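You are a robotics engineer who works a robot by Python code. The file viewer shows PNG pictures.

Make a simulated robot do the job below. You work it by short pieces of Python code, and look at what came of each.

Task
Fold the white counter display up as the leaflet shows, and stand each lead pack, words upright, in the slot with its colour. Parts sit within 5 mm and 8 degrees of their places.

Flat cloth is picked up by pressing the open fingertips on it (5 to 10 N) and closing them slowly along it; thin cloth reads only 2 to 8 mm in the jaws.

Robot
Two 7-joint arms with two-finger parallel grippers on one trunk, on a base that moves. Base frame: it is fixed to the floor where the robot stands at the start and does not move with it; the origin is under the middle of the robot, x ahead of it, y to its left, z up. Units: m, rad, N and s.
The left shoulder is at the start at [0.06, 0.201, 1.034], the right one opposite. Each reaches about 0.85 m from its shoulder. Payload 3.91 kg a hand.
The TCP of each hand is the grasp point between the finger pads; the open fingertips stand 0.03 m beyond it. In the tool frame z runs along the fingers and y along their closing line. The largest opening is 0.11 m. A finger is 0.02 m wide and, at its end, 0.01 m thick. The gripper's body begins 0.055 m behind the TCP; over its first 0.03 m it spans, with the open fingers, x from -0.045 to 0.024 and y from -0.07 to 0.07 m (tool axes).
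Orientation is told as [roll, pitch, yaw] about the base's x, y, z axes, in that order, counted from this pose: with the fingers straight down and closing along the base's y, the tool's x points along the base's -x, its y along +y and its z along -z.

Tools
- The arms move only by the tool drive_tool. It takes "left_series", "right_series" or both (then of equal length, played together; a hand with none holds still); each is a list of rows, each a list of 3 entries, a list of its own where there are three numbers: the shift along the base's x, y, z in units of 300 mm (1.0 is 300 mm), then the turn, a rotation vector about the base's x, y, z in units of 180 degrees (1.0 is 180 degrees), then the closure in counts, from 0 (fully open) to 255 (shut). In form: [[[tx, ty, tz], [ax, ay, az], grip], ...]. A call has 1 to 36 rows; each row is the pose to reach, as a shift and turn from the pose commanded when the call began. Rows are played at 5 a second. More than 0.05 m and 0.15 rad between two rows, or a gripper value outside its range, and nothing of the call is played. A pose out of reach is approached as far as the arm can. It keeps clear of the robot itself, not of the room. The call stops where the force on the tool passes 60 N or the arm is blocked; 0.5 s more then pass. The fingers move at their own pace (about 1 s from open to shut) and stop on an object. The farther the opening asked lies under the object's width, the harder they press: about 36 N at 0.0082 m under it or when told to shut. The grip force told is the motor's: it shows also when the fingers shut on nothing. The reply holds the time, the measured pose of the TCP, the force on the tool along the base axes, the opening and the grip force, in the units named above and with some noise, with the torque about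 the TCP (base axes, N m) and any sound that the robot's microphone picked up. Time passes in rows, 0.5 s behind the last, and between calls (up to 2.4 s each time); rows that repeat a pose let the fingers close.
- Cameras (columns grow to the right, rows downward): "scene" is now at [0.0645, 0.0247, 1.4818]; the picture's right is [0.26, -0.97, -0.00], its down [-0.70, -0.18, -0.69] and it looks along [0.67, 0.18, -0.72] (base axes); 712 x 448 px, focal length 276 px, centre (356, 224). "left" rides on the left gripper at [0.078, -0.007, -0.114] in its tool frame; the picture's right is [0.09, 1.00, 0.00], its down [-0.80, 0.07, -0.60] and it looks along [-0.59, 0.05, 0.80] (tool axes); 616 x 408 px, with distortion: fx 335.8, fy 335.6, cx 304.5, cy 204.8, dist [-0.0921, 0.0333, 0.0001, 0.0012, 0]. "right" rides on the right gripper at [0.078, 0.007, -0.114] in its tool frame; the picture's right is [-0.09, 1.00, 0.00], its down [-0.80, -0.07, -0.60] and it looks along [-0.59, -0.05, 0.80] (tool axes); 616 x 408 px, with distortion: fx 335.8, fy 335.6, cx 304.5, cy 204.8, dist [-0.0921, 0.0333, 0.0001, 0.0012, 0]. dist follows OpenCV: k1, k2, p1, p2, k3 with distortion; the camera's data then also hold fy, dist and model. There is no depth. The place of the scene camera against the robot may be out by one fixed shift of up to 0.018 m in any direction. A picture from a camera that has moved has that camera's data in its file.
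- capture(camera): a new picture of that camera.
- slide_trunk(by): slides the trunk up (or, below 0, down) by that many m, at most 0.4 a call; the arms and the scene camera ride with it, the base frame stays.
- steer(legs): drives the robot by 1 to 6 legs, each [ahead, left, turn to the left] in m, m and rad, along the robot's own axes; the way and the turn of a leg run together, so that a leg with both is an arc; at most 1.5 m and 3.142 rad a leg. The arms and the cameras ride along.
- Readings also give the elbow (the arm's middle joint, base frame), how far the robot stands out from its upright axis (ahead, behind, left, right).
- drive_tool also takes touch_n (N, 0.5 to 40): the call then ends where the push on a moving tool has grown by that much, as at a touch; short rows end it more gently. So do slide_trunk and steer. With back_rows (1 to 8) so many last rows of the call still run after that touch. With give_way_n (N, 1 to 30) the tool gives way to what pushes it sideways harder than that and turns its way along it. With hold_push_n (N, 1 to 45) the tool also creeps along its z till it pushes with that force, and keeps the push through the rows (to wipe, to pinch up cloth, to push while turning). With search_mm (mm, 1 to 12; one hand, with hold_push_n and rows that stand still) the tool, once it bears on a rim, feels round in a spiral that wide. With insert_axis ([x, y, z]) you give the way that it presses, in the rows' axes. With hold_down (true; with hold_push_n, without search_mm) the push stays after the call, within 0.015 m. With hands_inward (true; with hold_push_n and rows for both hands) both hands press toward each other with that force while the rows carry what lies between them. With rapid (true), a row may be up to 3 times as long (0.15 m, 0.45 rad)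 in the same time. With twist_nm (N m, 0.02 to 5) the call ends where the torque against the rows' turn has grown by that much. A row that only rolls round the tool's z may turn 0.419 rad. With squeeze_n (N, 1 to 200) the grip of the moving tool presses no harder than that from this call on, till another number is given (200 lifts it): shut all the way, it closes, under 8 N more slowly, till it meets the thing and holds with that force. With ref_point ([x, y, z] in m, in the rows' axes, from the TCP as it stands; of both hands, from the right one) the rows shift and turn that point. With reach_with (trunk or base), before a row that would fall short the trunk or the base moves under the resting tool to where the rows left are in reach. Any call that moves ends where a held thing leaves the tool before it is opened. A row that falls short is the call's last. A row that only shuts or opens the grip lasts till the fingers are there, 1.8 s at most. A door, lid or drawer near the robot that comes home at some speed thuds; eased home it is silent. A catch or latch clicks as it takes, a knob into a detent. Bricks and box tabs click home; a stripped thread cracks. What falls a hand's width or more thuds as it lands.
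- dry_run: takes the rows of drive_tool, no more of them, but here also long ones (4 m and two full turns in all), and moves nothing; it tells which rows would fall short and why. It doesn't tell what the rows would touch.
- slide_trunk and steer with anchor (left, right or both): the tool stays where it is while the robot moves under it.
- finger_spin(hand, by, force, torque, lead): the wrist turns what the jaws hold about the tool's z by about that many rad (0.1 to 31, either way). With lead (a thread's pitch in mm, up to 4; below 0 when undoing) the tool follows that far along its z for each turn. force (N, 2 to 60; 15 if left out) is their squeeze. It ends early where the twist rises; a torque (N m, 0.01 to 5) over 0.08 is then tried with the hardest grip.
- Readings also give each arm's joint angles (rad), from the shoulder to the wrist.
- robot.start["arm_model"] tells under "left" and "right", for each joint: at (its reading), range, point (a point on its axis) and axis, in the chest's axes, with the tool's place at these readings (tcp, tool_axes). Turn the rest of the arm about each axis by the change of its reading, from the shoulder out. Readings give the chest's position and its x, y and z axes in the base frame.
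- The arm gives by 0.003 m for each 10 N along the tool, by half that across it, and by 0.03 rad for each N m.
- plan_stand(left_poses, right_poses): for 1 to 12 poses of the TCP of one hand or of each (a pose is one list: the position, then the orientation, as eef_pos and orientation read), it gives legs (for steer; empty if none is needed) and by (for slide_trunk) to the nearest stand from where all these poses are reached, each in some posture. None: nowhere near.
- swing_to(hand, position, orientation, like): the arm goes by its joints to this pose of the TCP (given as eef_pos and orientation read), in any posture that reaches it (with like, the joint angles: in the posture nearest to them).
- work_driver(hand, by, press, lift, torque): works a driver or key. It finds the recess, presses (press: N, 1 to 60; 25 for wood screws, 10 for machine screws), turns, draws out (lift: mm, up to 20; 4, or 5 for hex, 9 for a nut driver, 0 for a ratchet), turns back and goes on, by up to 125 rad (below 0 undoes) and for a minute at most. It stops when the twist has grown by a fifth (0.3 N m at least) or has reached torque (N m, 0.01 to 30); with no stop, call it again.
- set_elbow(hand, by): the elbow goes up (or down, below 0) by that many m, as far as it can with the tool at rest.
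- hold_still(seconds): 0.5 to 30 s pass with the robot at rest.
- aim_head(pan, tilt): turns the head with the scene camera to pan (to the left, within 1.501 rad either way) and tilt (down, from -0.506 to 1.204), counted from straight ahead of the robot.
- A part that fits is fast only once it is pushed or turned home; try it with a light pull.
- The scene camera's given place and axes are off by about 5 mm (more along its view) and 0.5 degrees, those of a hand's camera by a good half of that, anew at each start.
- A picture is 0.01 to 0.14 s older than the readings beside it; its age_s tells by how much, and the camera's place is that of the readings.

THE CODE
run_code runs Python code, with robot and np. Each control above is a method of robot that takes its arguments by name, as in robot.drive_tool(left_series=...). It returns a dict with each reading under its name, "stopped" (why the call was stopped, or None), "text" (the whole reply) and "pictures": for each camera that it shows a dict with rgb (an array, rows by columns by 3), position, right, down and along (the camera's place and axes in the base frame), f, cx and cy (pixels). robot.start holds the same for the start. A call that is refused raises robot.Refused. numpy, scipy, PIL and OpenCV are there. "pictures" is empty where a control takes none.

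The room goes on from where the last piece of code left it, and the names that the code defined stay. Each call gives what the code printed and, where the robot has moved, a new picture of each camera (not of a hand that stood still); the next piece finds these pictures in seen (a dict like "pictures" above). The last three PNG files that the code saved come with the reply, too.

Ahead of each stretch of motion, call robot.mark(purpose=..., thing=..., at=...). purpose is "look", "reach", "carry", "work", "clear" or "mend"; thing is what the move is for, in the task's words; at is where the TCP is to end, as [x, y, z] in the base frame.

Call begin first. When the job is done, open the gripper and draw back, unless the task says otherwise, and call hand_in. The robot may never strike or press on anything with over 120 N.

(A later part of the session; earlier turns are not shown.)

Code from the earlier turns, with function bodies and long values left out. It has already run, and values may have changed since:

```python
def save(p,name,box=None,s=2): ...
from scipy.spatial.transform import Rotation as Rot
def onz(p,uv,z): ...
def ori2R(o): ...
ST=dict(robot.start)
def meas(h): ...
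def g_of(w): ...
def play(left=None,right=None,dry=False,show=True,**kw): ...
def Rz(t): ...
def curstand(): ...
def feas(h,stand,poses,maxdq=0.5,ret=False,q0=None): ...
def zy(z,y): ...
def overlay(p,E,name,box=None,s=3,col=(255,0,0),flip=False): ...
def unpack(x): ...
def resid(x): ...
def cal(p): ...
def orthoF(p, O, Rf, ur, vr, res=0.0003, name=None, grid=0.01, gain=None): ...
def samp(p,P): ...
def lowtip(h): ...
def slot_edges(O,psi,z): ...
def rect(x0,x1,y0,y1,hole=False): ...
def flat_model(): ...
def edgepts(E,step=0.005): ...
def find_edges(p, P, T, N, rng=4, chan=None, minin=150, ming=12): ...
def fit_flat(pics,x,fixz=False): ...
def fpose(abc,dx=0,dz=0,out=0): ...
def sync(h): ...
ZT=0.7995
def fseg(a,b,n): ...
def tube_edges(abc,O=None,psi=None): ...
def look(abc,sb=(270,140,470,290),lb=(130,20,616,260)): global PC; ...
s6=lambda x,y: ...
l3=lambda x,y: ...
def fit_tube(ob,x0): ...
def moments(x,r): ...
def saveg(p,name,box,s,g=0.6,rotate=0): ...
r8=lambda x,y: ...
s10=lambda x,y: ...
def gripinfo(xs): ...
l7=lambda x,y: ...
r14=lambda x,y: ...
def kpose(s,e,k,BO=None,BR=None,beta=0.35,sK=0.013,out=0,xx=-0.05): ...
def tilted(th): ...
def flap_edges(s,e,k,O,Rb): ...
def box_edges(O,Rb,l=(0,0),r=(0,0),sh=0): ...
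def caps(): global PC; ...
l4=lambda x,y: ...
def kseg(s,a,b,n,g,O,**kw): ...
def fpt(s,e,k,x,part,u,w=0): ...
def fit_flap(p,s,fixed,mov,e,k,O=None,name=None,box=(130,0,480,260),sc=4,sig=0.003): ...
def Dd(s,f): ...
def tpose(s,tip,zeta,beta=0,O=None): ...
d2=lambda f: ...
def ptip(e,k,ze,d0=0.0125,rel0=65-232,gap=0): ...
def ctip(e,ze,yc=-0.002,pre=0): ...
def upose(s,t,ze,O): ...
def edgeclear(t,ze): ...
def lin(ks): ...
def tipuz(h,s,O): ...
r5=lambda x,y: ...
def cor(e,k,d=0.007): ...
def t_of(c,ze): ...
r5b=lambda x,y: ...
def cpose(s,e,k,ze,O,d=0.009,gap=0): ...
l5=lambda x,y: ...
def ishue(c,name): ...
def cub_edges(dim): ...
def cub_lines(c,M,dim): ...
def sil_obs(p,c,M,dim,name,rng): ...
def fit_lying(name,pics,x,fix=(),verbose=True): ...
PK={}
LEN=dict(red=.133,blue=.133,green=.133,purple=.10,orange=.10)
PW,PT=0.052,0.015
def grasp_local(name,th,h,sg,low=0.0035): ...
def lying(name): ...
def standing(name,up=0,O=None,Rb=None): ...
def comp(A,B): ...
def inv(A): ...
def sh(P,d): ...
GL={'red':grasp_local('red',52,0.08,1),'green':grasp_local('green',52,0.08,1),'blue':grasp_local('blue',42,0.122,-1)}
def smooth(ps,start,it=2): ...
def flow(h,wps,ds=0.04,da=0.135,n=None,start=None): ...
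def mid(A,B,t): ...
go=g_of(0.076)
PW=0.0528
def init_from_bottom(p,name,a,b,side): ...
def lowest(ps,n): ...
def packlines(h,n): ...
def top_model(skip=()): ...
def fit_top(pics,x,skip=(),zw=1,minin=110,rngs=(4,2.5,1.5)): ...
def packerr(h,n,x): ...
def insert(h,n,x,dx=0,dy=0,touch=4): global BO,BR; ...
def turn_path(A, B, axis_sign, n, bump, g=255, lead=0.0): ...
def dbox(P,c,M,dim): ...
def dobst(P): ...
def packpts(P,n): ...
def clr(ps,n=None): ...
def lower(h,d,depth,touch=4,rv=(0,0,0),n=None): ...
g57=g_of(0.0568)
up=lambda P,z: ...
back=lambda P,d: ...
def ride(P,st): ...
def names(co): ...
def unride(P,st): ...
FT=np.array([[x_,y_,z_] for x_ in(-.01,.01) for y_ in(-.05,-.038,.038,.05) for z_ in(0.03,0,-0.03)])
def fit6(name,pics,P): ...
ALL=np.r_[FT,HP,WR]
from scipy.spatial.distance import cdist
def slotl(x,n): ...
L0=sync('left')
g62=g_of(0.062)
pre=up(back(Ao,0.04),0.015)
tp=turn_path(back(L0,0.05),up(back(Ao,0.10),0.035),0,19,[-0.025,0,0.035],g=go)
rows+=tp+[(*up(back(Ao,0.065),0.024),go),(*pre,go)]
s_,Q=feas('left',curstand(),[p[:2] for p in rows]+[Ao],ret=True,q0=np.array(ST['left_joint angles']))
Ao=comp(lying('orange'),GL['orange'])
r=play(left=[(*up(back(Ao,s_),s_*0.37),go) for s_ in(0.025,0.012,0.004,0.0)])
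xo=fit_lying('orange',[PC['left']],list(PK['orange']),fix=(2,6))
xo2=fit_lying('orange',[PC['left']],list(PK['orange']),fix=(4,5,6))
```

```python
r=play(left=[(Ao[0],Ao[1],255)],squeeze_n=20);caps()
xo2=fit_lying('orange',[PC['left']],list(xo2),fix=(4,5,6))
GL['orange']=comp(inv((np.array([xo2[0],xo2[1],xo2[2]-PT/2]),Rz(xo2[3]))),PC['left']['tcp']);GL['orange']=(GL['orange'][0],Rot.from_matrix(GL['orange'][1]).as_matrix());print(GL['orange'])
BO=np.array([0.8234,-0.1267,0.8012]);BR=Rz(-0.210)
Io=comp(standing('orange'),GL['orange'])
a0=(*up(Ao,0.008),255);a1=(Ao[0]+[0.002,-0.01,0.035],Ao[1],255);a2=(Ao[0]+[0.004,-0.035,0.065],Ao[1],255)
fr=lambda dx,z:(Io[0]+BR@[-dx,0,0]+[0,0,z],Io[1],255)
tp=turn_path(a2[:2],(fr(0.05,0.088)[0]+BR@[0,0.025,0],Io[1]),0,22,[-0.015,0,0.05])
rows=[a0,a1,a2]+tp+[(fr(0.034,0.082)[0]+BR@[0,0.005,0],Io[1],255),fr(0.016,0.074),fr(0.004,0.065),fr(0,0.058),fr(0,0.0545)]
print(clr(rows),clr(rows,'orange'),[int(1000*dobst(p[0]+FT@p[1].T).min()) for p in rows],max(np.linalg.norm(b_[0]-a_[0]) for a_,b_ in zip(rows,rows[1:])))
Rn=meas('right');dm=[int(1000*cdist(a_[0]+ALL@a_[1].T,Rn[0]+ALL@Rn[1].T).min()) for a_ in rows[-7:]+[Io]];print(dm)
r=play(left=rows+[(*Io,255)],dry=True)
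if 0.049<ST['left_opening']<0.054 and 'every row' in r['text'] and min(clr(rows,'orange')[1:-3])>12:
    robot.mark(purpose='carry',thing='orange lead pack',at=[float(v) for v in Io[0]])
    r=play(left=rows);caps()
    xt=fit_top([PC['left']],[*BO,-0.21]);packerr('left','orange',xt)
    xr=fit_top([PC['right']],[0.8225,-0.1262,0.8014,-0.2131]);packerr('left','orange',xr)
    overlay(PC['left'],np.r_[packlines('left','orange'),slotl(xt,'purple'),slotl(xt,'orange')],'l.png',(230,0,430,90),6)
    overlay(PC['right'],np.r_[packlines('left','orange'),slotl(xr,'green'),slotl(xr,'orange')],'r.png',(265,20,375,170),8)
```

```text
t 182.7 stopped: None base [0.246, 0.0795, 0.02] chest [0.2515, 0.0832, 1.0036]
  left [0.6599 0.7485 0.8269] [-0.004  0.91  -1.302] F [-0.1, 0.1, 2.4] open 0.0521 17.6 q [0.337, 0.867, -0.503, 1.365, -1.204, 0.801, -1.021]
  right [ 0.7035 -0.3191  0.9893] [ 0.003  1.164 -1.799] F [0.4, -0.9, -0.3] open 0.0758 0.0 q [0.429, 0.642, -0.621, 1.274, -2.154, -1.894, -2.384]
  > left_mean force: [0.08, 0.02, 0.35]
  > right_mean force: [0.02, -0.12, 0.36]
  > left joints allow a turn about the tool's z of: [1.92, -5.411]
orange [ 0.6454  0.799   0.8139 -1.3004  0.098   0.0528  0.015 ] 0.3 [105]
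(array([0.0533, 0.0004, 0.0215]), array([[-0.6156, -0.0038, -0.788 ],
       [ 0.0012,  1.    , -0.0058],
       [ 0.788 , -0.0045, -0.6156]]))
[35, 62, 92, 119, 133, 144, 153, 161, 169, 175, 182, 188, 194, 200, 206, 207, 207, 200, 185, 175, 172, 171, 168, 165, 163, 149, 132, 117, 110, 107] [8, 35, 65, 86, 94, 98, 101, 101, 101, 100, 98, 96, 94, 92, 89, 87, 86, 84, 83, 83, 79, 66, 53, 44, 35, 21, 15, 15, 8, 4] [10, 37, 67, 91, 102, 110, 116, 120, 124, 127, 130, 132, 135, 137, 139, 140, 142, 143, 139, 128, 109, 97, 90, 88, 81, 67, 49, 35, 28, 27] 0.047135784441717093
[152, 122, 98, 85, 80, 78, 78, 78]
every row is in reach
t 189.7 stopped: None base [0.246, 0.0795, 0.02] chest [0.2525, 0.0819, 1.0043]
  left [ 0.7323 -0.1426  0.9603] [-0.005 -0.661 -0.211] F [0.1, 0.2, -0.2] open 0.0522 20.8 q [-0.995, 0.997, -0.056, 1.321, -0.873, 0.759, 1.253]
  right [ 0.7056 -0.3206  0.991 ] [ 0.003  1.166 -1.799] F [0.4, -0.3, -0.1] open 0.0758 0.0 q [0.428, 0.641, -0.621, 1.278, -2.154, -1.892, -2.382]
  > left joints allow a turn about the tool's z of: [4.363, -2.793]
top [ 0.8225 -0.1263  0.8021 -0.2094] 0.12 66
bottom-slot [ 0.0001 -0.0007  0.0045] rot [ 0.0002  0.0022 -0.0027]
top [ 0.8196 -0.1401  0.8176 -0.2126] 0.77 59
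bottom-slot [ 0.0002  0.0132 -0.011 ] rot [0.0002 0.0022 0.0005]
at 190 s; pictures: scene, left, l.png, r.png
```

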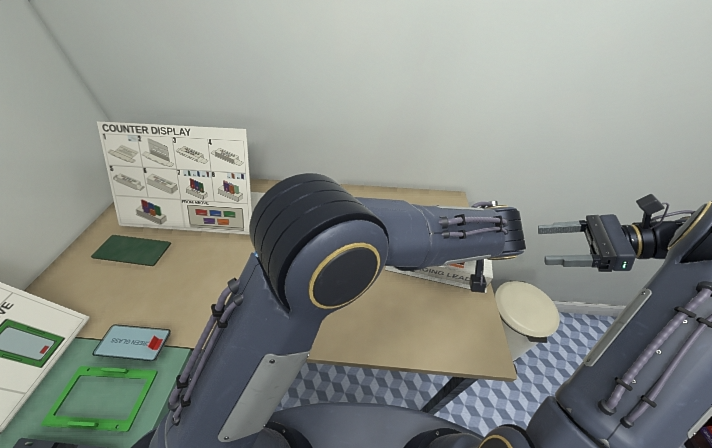

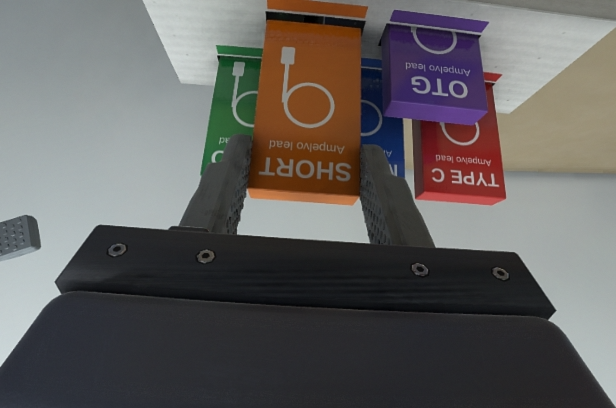

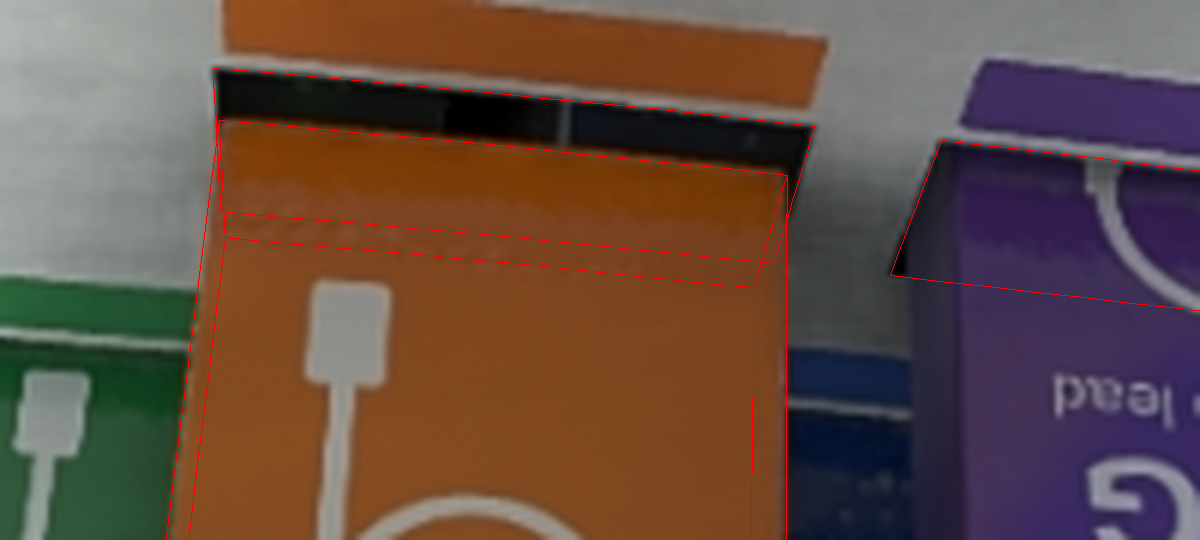

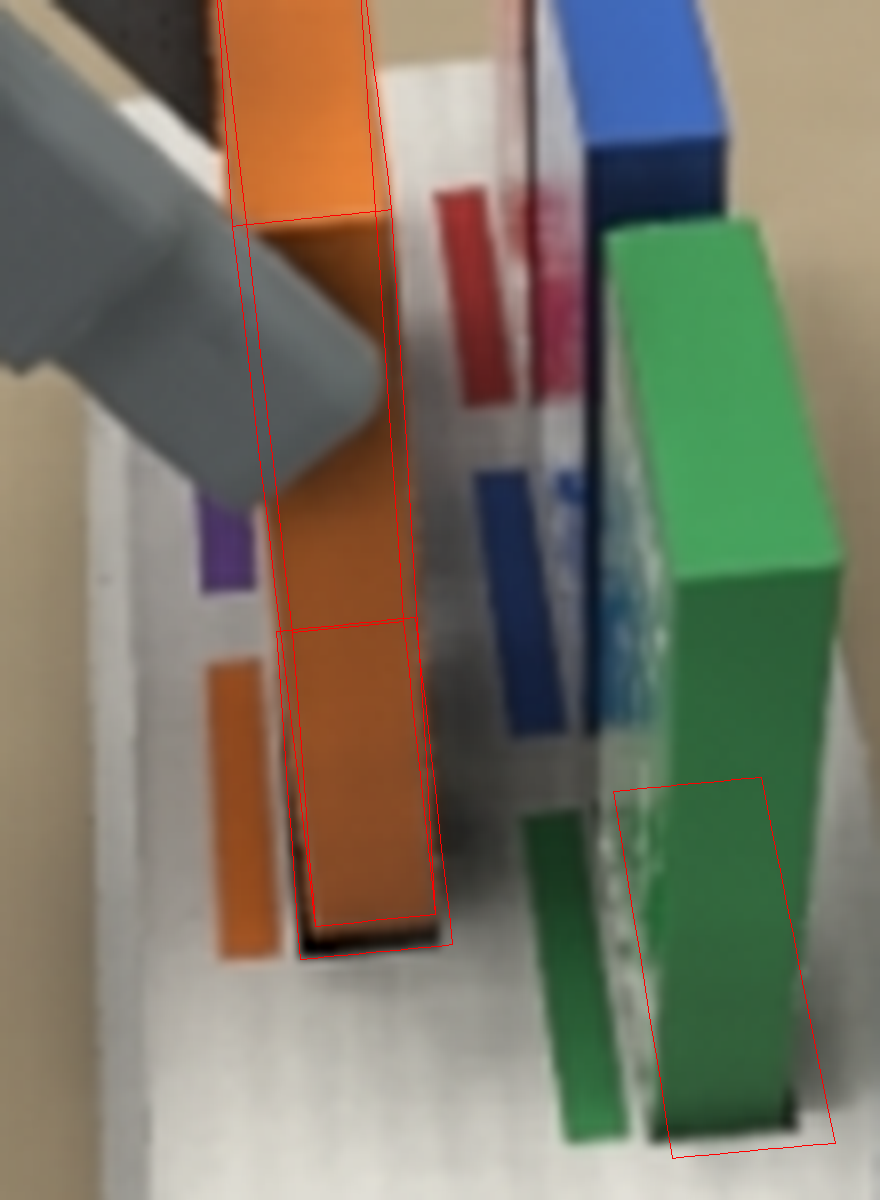

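```python
d=lower('left',[-0.0008,0.0008,0],0.0535)
saveg(PC['right'],'r.png',(240,0,400,240),4)
```

```text
!! left off by 0.0041 0.002
t 193.5 stopped: stopped in row 16 (left hand): the force on the tool changed by as much as was asked; the commanded pose now lies on the row's line, as far along as the tool got base [0.246, 0.0795, 0.02] chest [0.2524, 0.0819, 1.0042]
  left [ 0.7288 -0.1417  0.9058] [-0.003 -0.661 -0.213] F [0.9, 0.0, 1.4] open 0.0522 20.4 q [-1.018, 1.079, -0.12, 1.372, -0.923, 0.642, 1.367]
  right [ 0.7056 -0.3206  0.9909] [ 0.003  1.166 -1.799] F [-0.2, -1.0, 0.3] open 0.0758 0.1 q [0.428, 0.641, -0.621, 1.276, -2.154, -1.892, -2.382]
  > left joints allow a turn about the tool's z of: [4.538, -2.793]
  > stopped in row 16 (left hand): the force on the tool changed by as much as was asked; the commanded pose now lies on the row's line, as far along as the tool got
went down 0.05370335703317153
at 194 s; pictures: scene, left, r.png
```

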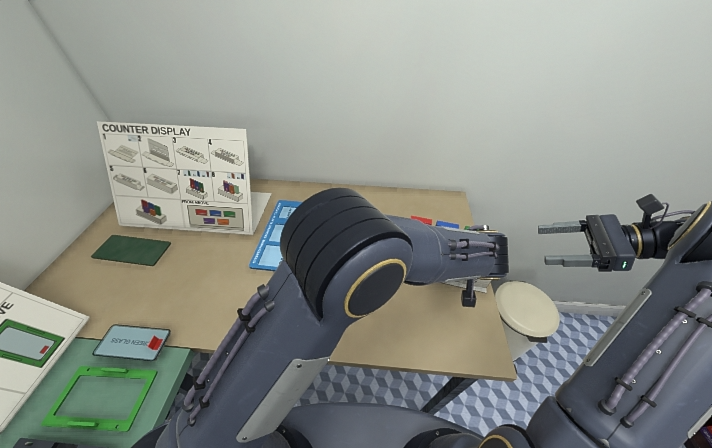

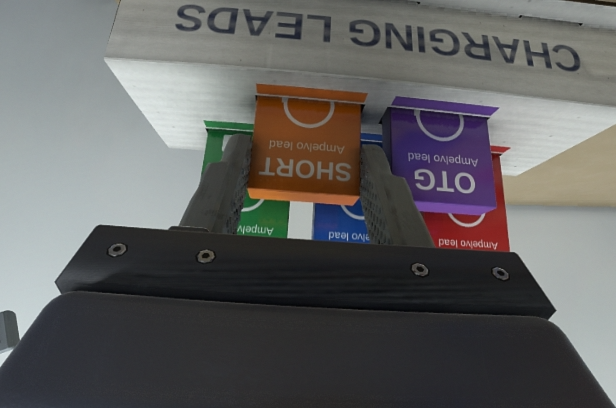

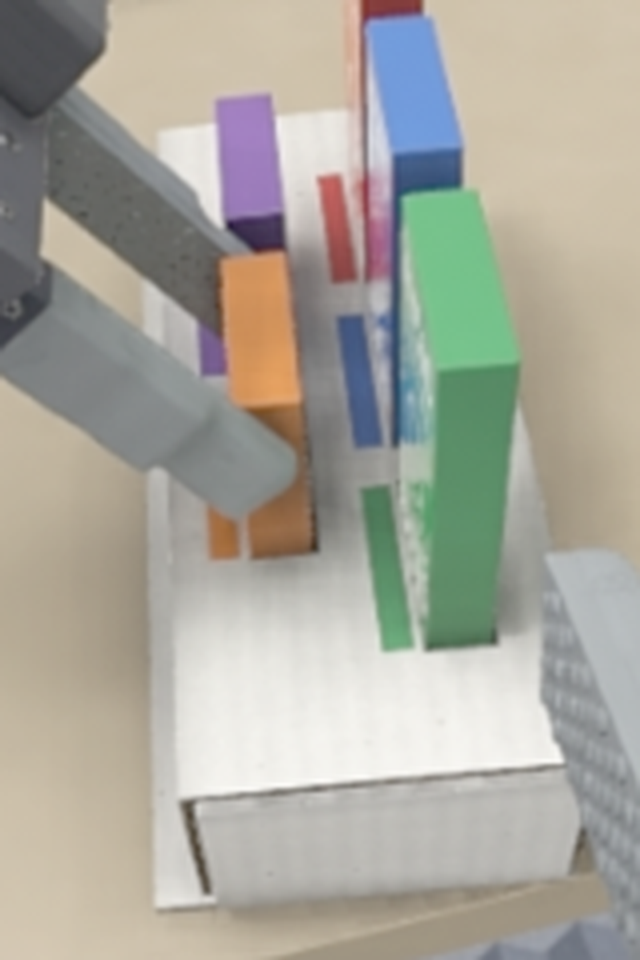

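```python
PLACED=['red','blue','green','purple','orange']
L0=sync('left');Le=(np.array([0.66,0.11,0.995]),ori2R([0,-0.35,-0.9]))
rows=[(L0[0],L0[1],g57)]+[(*back(L0,s_),g57) for s_ in(0.006,0.018,0.035,0.058)]+turn_path(back(L0,0.058),Le,0,8,[-0.015,0,0.015],g=0)
print(clr(rows),[int(1000*dobst(p[0]+(FT*[1,1.4,1])@p[1].T).min()) for p in rows[4:]])
r=play(left=rows,dry=True)
if 'every row' in r['text']:
    robot.mark(purpose='clear',thing='orange lead pack',at=[float(v) for v in Le[0]])
    r=play(left=rows);caps()
    save(PC['scene'],'s.png',(370,195,520,305),7)
    saveg(PC['right'],'r.png',(240,0,400,240),4)
    saveg(PC['left'],'l.png',(100,0,500,260),3,rotate=180)
```

```text
[68, 74, 85, 102, 125, 147, 157, 164, 171, 180, 190, 203, 218] [42, 66, 80, 95, 113, 127, 136, 148, 163]
every row is in reach
t 197.4 stopped: None base [0.246, 0.0795, 0.02] chest [0.2497, 0.0815, 1.0039]
  left [0.6605 0.1086 0.9947] [-0.005 -0.351 -0.899] F [-0.1, -0.6, -0.9] open 0.1096 0.1 q [-0.257, 0.349, 0.337, 1.895, -0.386, 0.806, -0.143]
  right [ 0.7056 -0.3206  0.9909] [ 0.003  1.166 -1.799] F [0.3, 0.8, 0.0] open 0.0758 0.1 q [0.429, 0.644, -0.621, 1.274, -2.152, -1.894, -2.382]
  > left joints allow a turn about the tool's z of: [3.491, -4.363]
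at 197 s; pictures: scene, left, s.png, r.png, l.png
```

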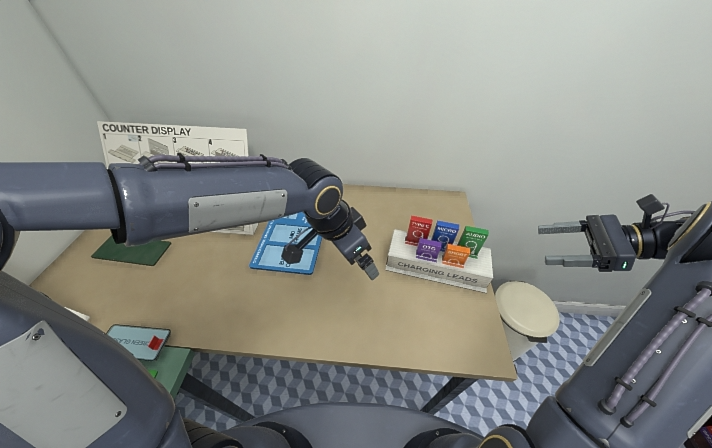

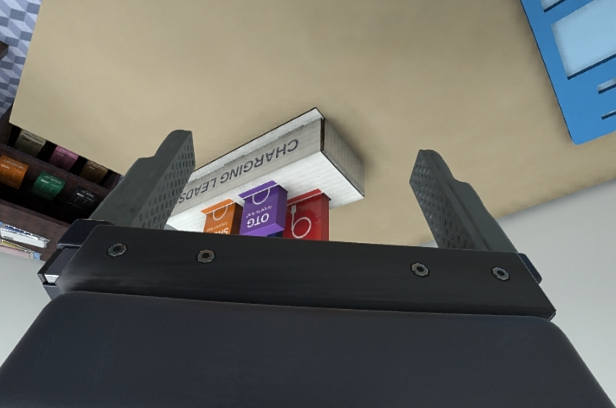

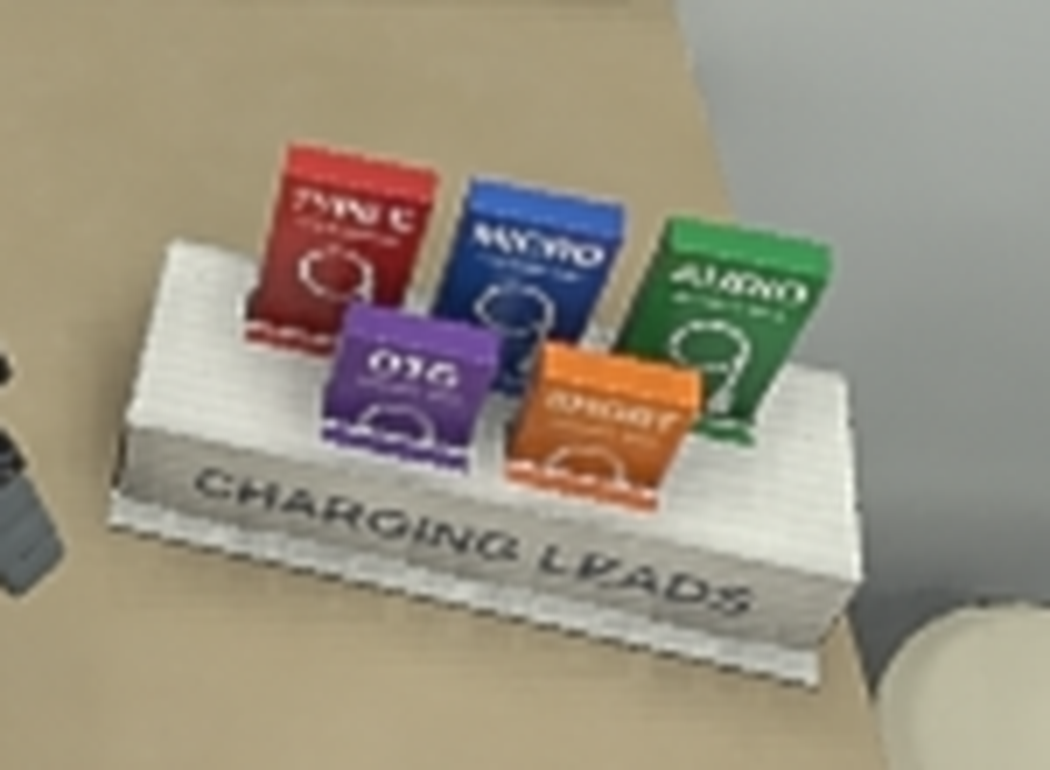

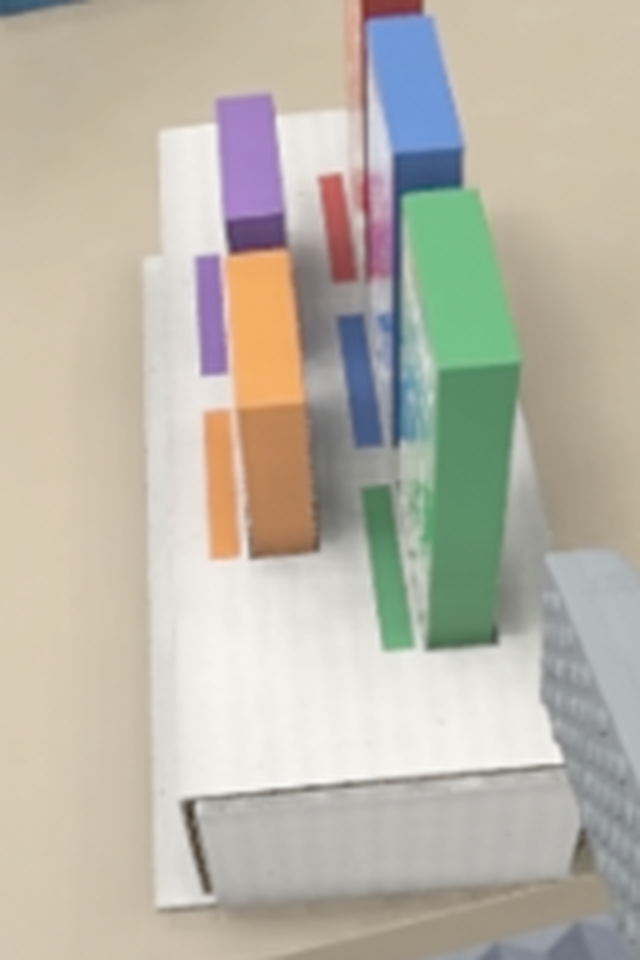

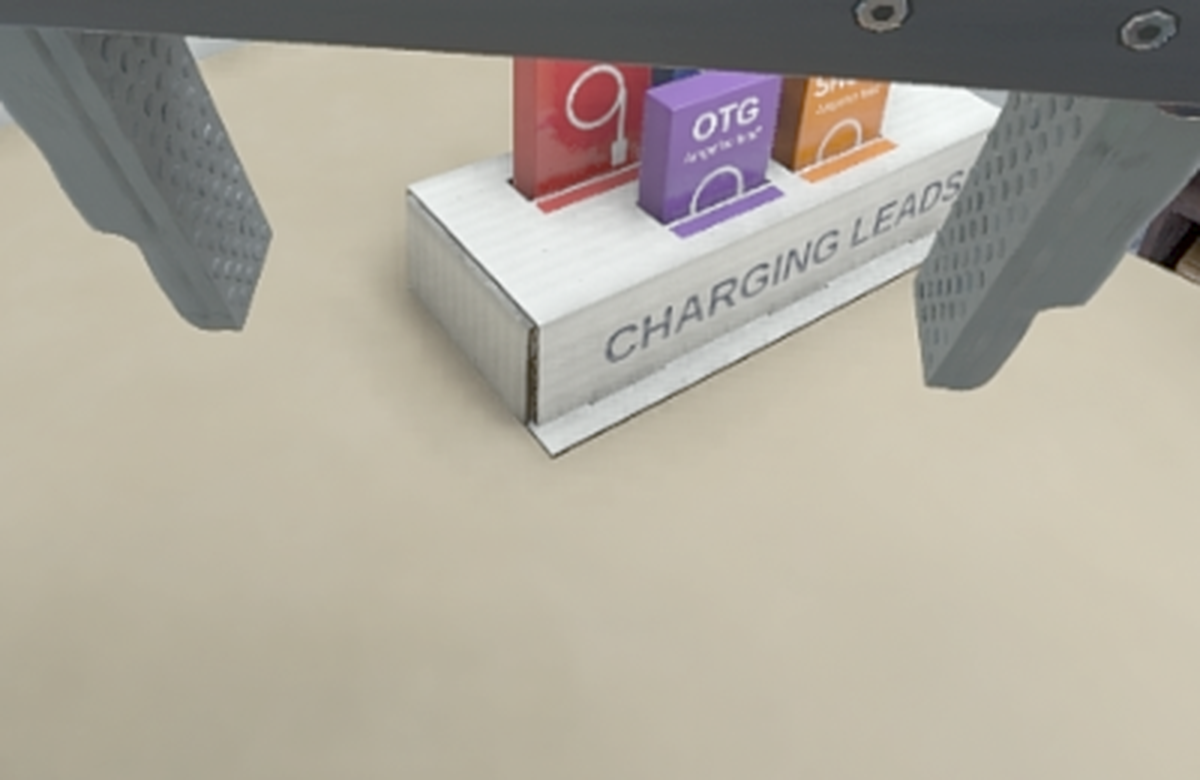

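```python
BO=np.array([0.8225,-0.1263,0.8012]);BR=Rz(-0.211)
for n_ in PLACED:
    print(n_,end=' ');fit6(n_,[PC['scene'],PC['right']],standing(n_))
E=np.concatenate([cub_lines(*standing(n_),np.array([LEN[n_],PW,PT])) for n_ in PLACED])
overlay(PC['scene'],E,'s.png',(370,195,520,305),7)
overlay(PC['right'],E,'r.png',(240,0,400,240),4)
from PIL import Image
Image.fromarray(robot.start['pictures']['scene']['rgb']).resize((1424,896),Image.LANCZOS).save('s0.png')
```

```text
red fit6 [ 0.0007 -0.002  -0.0006] [ 0.0175 -0.051  -0.0132] 0.1 [78, 4]
blue fit6 [ 0.0016 -0.0006 -0.0011] [-0.0065 -0.0431  0.0148] 0.14 [60, 44]
green fit6 [ 0.0014 -0.0003  0.0013] [ 0.0047  0.0014 -0.0005] 0.13 [62, 53]
purple fit6 [ 0.0015 -0.0008  0.0012] [-0.0034  0.0178 -0.0055] 0.16 [60, 43]
orange fit6 [ 0.0021 -0.0014  0.0013] [ 0.0064  0.0075 -0.0049] 0.19 [61, 71]
at 197 s; pictures: s.png, r.png, s0.png
```

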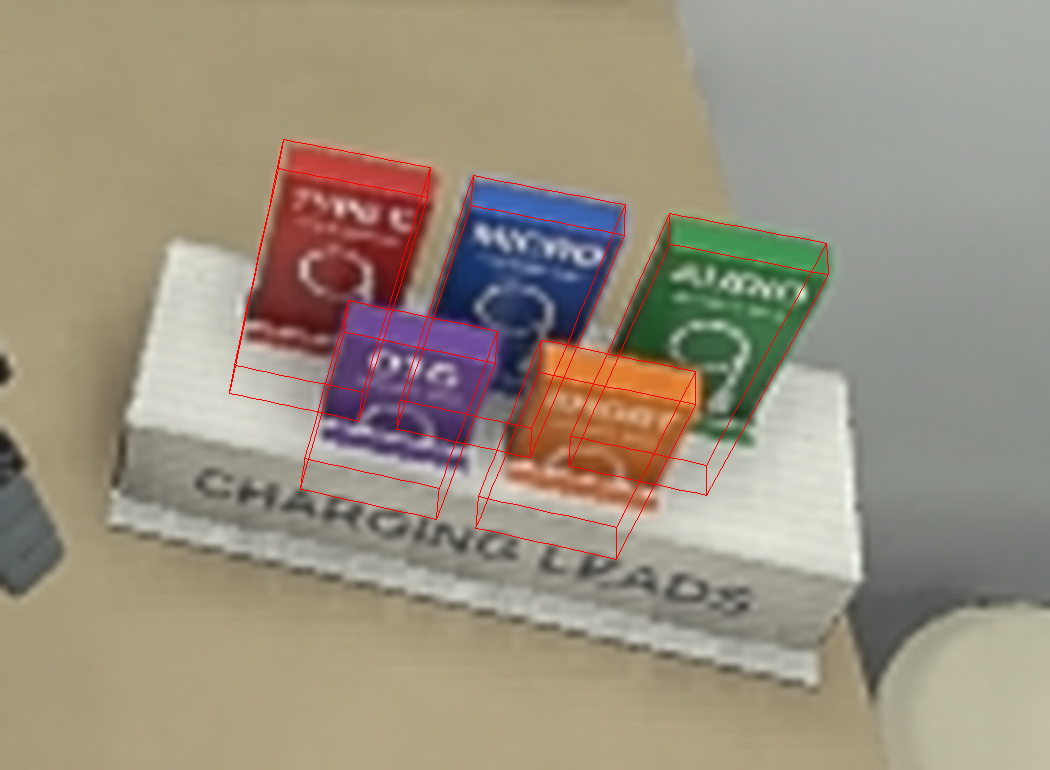

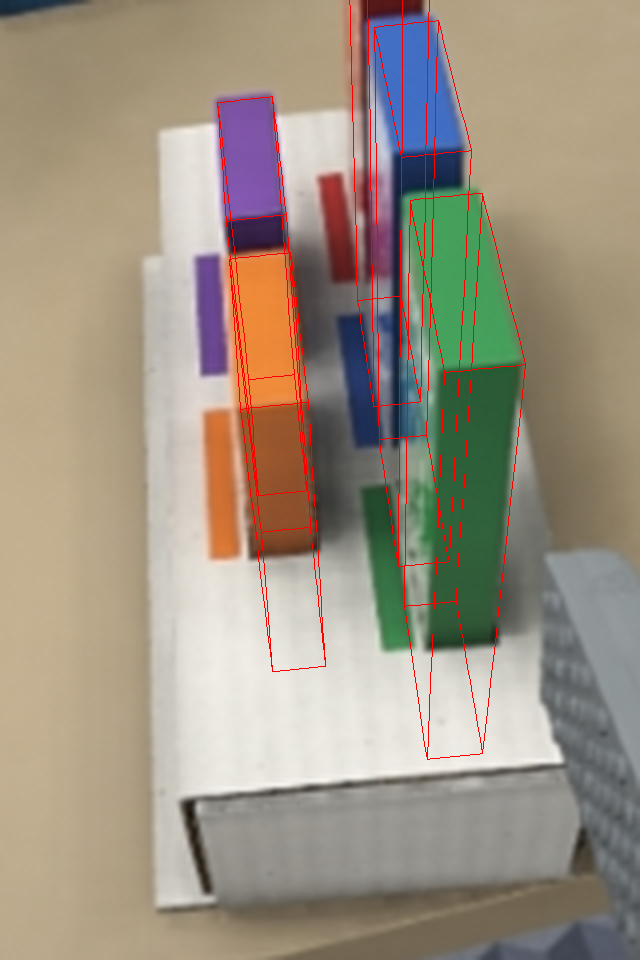

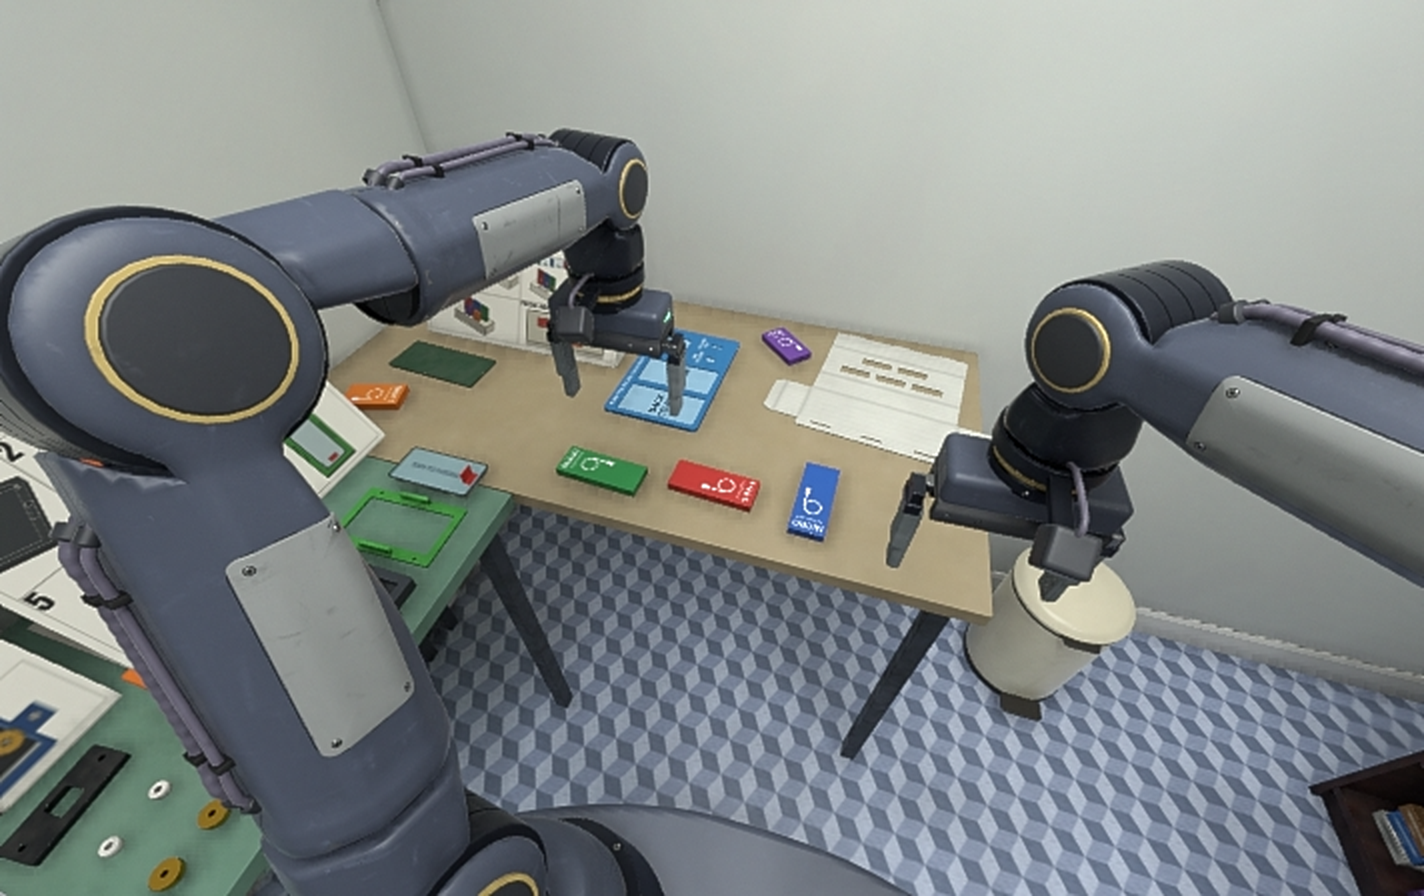

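Request:
hand_in()

```text
Handed in.
```

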